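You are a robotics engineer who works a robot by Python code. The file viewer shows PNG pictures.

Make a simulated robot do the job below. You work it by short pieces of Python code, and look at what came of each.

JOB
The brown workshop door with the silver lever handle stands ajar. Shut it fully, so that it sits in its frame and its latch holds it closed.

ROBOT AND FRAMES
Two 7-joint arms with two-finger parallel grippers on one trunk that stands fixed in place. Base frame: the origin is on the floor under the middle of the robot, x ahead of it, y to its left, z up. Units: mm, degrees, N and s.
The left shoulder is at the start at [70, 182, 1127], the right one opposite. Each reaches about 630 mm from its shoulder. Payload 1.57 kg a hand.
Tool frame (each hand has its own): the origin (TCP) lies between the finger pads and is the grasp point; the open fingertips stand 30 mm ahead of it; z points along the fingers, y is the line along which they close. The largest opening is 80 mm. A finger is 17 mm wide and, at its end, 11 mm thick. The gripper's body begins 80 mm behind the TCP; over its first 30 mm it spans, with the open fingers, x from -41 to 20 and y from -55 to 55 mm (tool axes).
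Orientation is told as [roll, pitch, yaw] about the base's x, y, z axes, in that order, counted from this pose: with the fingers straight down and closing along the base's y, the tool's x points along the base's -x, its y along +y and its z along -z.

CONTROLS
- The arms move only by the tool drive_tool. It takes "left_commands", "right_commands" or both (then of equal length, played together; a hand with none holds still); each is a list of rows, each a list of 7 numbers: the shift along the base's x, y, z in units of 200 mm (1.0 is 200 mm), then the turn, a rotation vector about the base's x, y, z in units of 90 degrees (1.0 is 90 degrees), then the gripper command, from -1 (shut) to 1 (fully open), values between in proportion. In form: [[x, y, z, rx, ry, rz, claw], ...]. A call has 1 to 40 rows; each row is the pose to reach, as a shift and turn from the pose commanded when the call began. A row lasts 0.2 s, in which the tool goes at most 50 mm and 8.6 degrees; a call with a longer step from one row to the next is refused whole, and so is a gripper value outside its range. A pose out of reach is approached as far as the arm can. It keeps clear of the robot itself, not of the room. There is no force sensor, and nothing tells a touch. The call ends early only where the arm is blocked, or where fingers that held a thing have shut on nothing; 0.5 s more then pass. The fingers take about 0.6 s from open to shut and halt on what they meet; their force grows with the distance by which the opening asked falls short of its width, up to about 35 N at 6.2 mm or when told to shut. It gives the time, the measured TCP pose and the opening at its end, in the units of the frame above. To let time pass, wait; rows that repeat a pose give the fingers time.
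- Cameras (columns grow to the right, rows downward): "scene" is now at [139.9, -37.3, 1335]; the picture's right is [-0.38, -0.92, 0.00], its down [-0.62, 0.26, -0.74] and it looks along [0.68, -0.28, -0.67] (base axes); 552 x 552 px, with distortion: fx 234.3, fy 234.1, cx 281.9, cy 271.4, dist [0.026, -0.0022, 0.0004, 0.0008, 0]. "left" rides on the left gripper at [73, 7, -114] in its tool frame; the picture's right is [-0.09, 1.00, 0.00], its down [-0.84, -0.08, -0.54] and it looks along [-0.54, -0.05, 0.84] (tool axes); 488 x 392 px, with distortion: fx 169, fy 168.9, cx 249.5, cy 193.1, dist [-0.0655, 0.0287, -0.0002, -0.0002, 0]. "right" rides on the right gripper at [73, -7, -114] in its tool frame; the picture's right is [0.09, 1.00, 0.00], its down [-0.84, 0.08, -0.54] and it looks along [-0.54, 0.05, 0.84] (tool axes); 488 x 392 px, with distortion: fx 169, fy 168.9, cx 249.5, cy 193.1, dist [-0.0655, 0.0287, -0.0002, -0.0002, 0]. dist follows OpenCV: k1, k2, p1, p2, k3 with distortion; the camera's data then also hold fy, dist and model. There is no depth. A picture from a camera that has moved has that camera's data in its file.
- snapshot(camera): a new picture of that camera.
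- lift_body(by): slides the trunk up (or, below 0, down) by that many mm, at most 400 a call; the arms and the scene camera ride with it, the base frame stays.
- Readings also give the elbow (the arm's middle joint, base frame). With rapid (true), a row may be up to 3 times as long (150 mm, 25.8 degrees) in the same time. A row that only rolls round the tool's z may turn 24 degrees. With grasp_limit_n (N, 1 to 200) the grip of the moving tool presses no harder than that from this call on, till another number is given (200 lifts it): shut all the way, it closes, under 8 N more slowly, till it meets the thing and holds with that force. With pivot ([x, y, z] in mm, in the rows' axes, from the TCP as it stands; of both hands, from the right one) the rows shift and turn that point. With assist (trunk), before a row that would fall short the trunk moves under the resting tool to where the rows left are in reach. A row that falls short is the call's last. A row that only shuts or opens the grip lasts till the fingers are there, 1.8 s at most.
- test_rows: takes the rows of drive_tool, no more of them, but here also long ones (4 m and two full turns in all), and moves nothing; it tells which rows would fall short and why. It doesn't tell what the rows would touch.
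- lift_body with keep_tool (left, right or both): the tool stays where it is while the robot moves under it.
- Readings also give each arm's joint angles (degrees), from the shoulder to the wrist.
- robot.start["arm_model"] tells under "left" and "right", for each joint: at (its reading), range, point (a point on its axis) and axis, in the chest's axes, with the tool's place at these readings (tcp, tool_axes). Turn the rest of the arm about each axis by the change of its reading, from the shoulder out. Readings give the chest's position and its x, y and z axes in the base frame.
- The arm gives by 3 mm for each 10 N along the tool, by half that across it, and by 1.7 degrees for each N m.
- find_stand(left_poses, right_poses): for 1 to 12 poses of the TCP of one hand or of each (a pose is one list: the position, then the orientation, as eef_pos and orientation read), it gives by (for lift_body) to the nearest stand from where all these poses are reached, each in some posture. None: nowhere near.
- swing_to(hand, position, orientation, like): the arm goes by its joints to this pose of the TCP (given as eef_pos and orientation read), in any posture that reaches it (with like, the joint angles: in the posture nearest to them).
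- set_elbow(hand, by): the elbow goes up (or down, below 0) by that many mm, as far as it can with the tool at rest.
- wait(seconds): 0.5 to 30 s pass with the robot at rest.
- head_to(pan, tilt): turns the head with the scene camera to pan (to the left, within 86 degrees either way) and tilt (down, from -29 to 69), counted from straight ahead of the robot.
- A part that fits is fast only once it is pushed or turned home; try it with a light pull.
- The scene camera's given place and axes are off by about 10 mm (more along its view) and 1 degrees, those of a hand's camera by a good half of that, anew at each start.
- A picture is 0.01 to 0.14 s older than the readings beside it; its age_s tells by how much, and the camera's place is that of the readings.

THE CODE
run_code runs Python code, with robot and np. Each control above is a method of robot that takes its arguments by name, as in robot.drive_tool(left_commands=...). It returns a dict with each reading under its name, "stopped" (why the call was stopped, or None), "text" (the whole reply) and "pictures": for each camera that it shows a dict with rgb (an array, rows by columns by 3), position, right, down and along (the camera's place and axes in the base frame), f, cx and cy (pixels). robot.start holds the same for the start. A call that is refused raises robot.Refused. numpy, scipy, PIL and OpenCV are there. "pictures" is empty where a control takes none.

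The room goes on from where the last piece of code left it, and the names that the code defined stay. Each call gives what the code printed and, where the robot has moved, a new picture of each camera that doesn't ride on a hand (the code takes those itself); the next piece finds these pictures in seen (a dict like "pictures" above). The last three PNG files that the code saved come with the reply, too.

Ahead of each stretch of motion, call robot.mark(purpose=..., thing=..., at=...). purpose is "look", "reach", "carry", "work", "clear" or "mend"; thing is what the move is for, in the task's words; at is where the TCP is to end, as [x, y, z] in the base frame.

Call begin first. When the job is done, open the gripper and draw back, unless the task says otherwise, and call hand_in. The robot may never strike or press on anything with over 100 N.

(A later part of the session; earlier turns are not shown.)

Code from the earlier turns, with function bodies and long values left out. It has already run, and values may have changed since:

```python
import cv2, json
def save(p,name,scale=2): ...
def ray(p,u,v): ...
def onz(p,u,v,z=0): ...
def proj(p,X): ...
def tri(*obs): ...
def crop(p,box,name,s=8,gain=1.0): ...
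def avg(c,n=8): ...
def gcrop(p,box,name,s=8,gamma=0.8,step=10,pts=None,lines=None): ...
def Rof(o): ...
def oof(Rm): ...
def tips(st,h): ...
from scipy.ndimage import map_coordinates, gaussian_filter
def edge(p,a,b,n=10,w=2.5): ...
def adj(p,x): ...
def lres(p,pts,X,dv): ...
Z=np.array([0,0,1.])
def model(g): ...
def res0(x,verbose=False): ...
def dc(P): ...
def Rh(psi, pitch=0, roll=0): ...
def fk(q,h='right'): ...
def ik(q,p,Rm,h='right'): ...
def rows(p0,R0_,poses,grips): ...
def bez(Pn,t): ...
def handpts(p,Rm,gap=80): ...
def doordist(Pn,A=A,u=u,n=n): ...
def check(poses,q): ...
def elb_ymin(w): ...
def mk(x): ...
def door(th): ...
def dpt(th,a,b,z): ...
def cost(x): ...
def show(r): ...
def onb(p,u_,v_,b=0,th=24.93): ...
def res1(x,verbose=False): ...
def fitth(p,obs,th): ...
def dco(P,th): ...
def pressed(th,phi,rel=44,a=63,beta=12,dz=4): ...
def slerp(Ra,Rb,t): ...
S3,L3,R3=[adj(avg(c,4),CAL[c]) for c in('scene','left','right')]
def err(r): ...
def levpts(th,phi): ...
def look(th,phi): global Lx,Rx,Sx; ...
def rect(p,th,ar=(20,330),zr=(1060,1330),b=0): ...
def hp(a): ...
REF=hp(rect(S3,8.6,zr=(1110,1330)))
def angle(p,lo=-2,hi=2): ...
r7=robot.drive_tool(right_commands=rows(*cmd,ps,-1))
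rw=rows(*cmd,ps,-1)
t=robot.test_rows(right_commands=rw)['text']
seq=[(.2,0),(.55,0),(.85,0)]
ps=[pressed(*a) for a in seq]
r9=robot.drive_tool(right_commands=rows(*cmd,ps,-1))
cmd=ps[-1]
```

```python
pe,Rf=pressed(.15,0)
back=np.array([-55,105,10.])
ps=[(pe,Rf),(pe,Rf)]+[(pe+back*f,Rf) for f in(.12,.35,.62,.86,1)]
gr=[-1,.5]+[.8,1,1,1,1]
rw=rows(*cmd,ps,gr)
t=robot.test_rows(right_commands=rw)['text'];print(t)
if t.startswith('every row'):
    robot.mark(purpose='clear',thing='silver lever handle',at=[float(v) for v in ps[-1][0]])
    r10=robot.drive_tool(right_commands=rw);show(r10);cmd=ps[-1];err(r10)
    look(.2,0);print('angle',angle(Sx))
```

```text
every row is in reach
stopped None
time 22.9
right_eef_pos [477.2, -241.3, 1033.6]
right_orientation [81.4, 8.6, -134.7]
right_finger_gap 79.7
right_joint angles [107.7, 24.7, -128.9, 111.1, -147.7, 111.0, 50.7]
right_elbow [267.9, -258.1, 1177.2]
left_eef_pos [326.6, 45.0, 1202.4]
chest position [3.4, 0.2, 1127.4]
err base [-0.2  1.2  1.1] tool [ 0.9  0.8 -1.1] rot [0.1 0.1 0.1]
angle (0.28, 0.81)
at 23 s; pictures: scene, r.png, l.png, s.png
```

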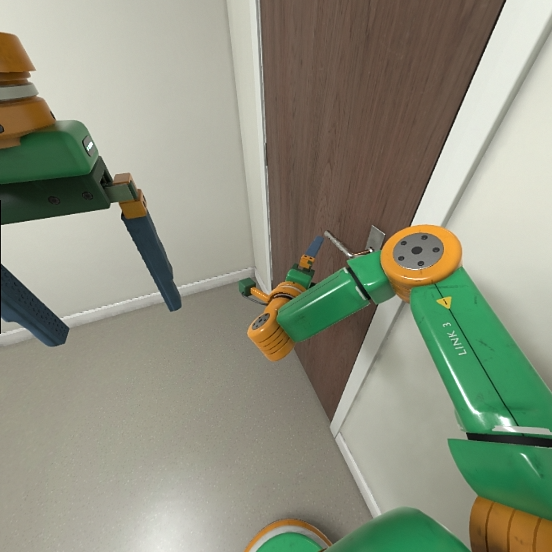

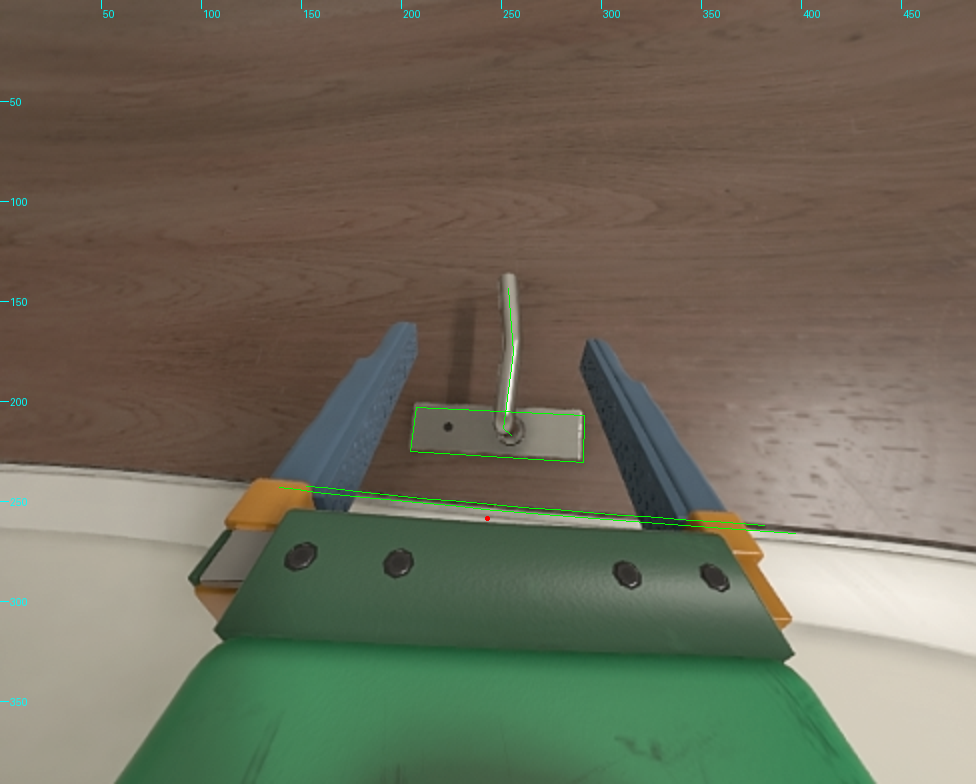

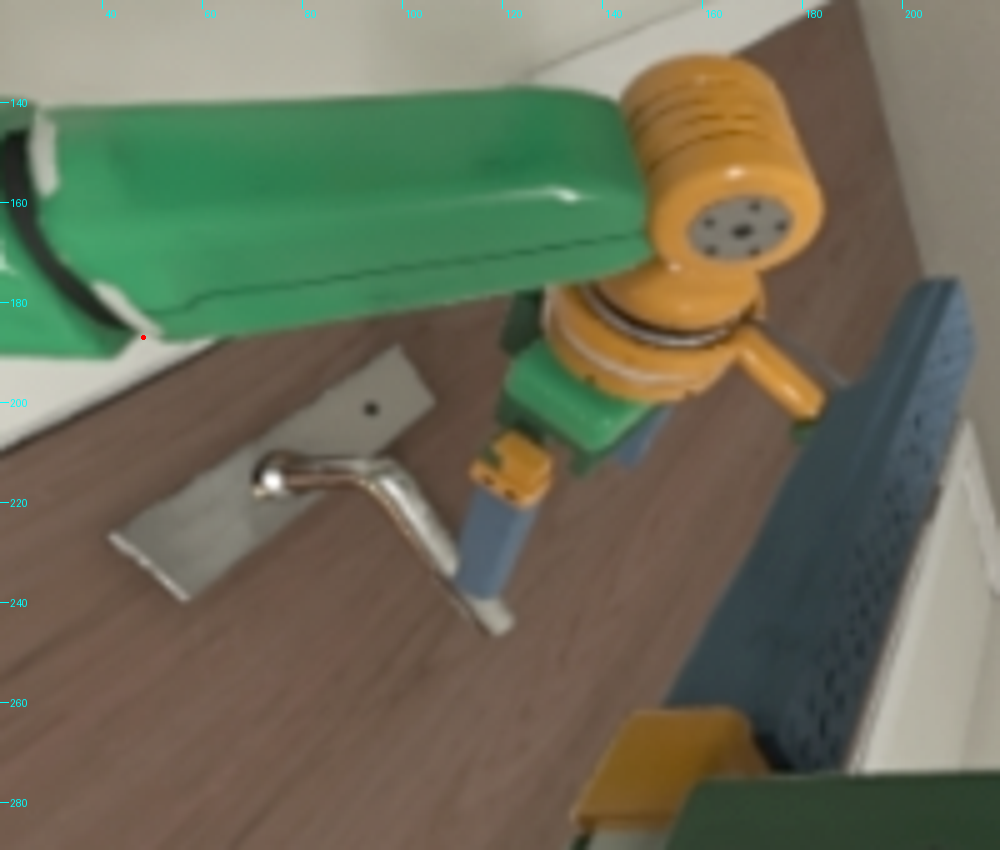

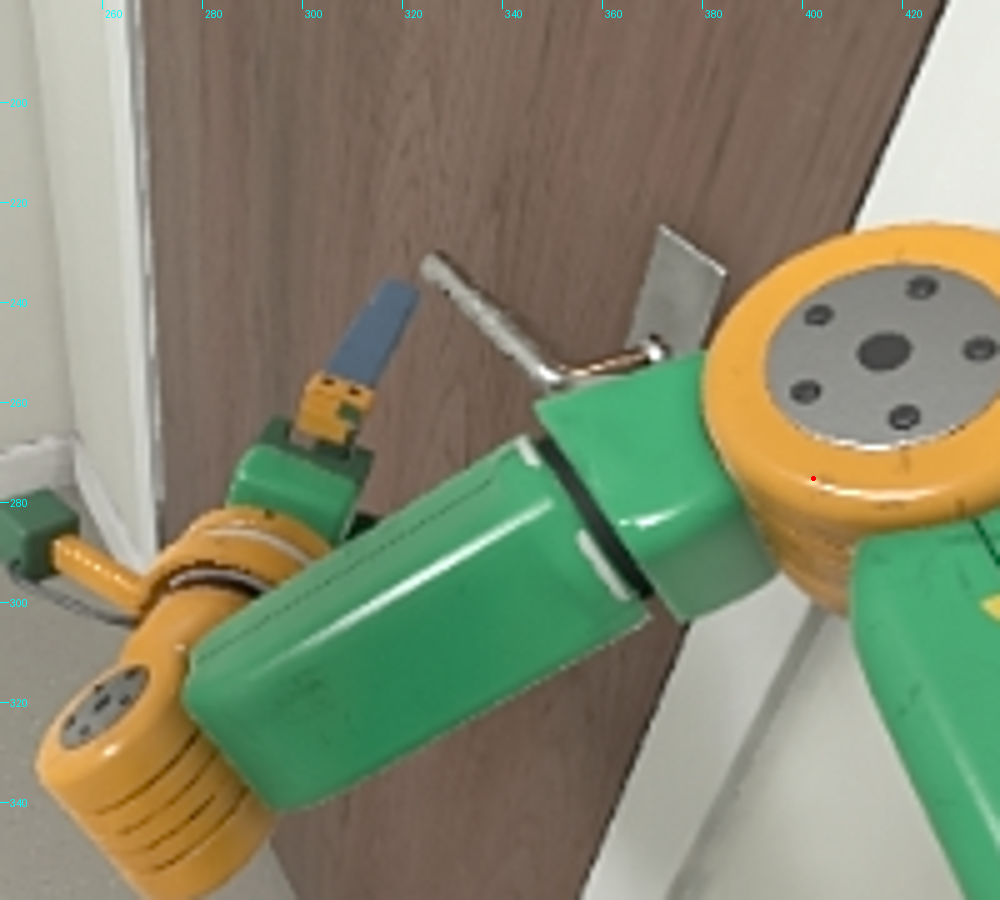

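Request:
hand_in()

```text
Handed in.
```

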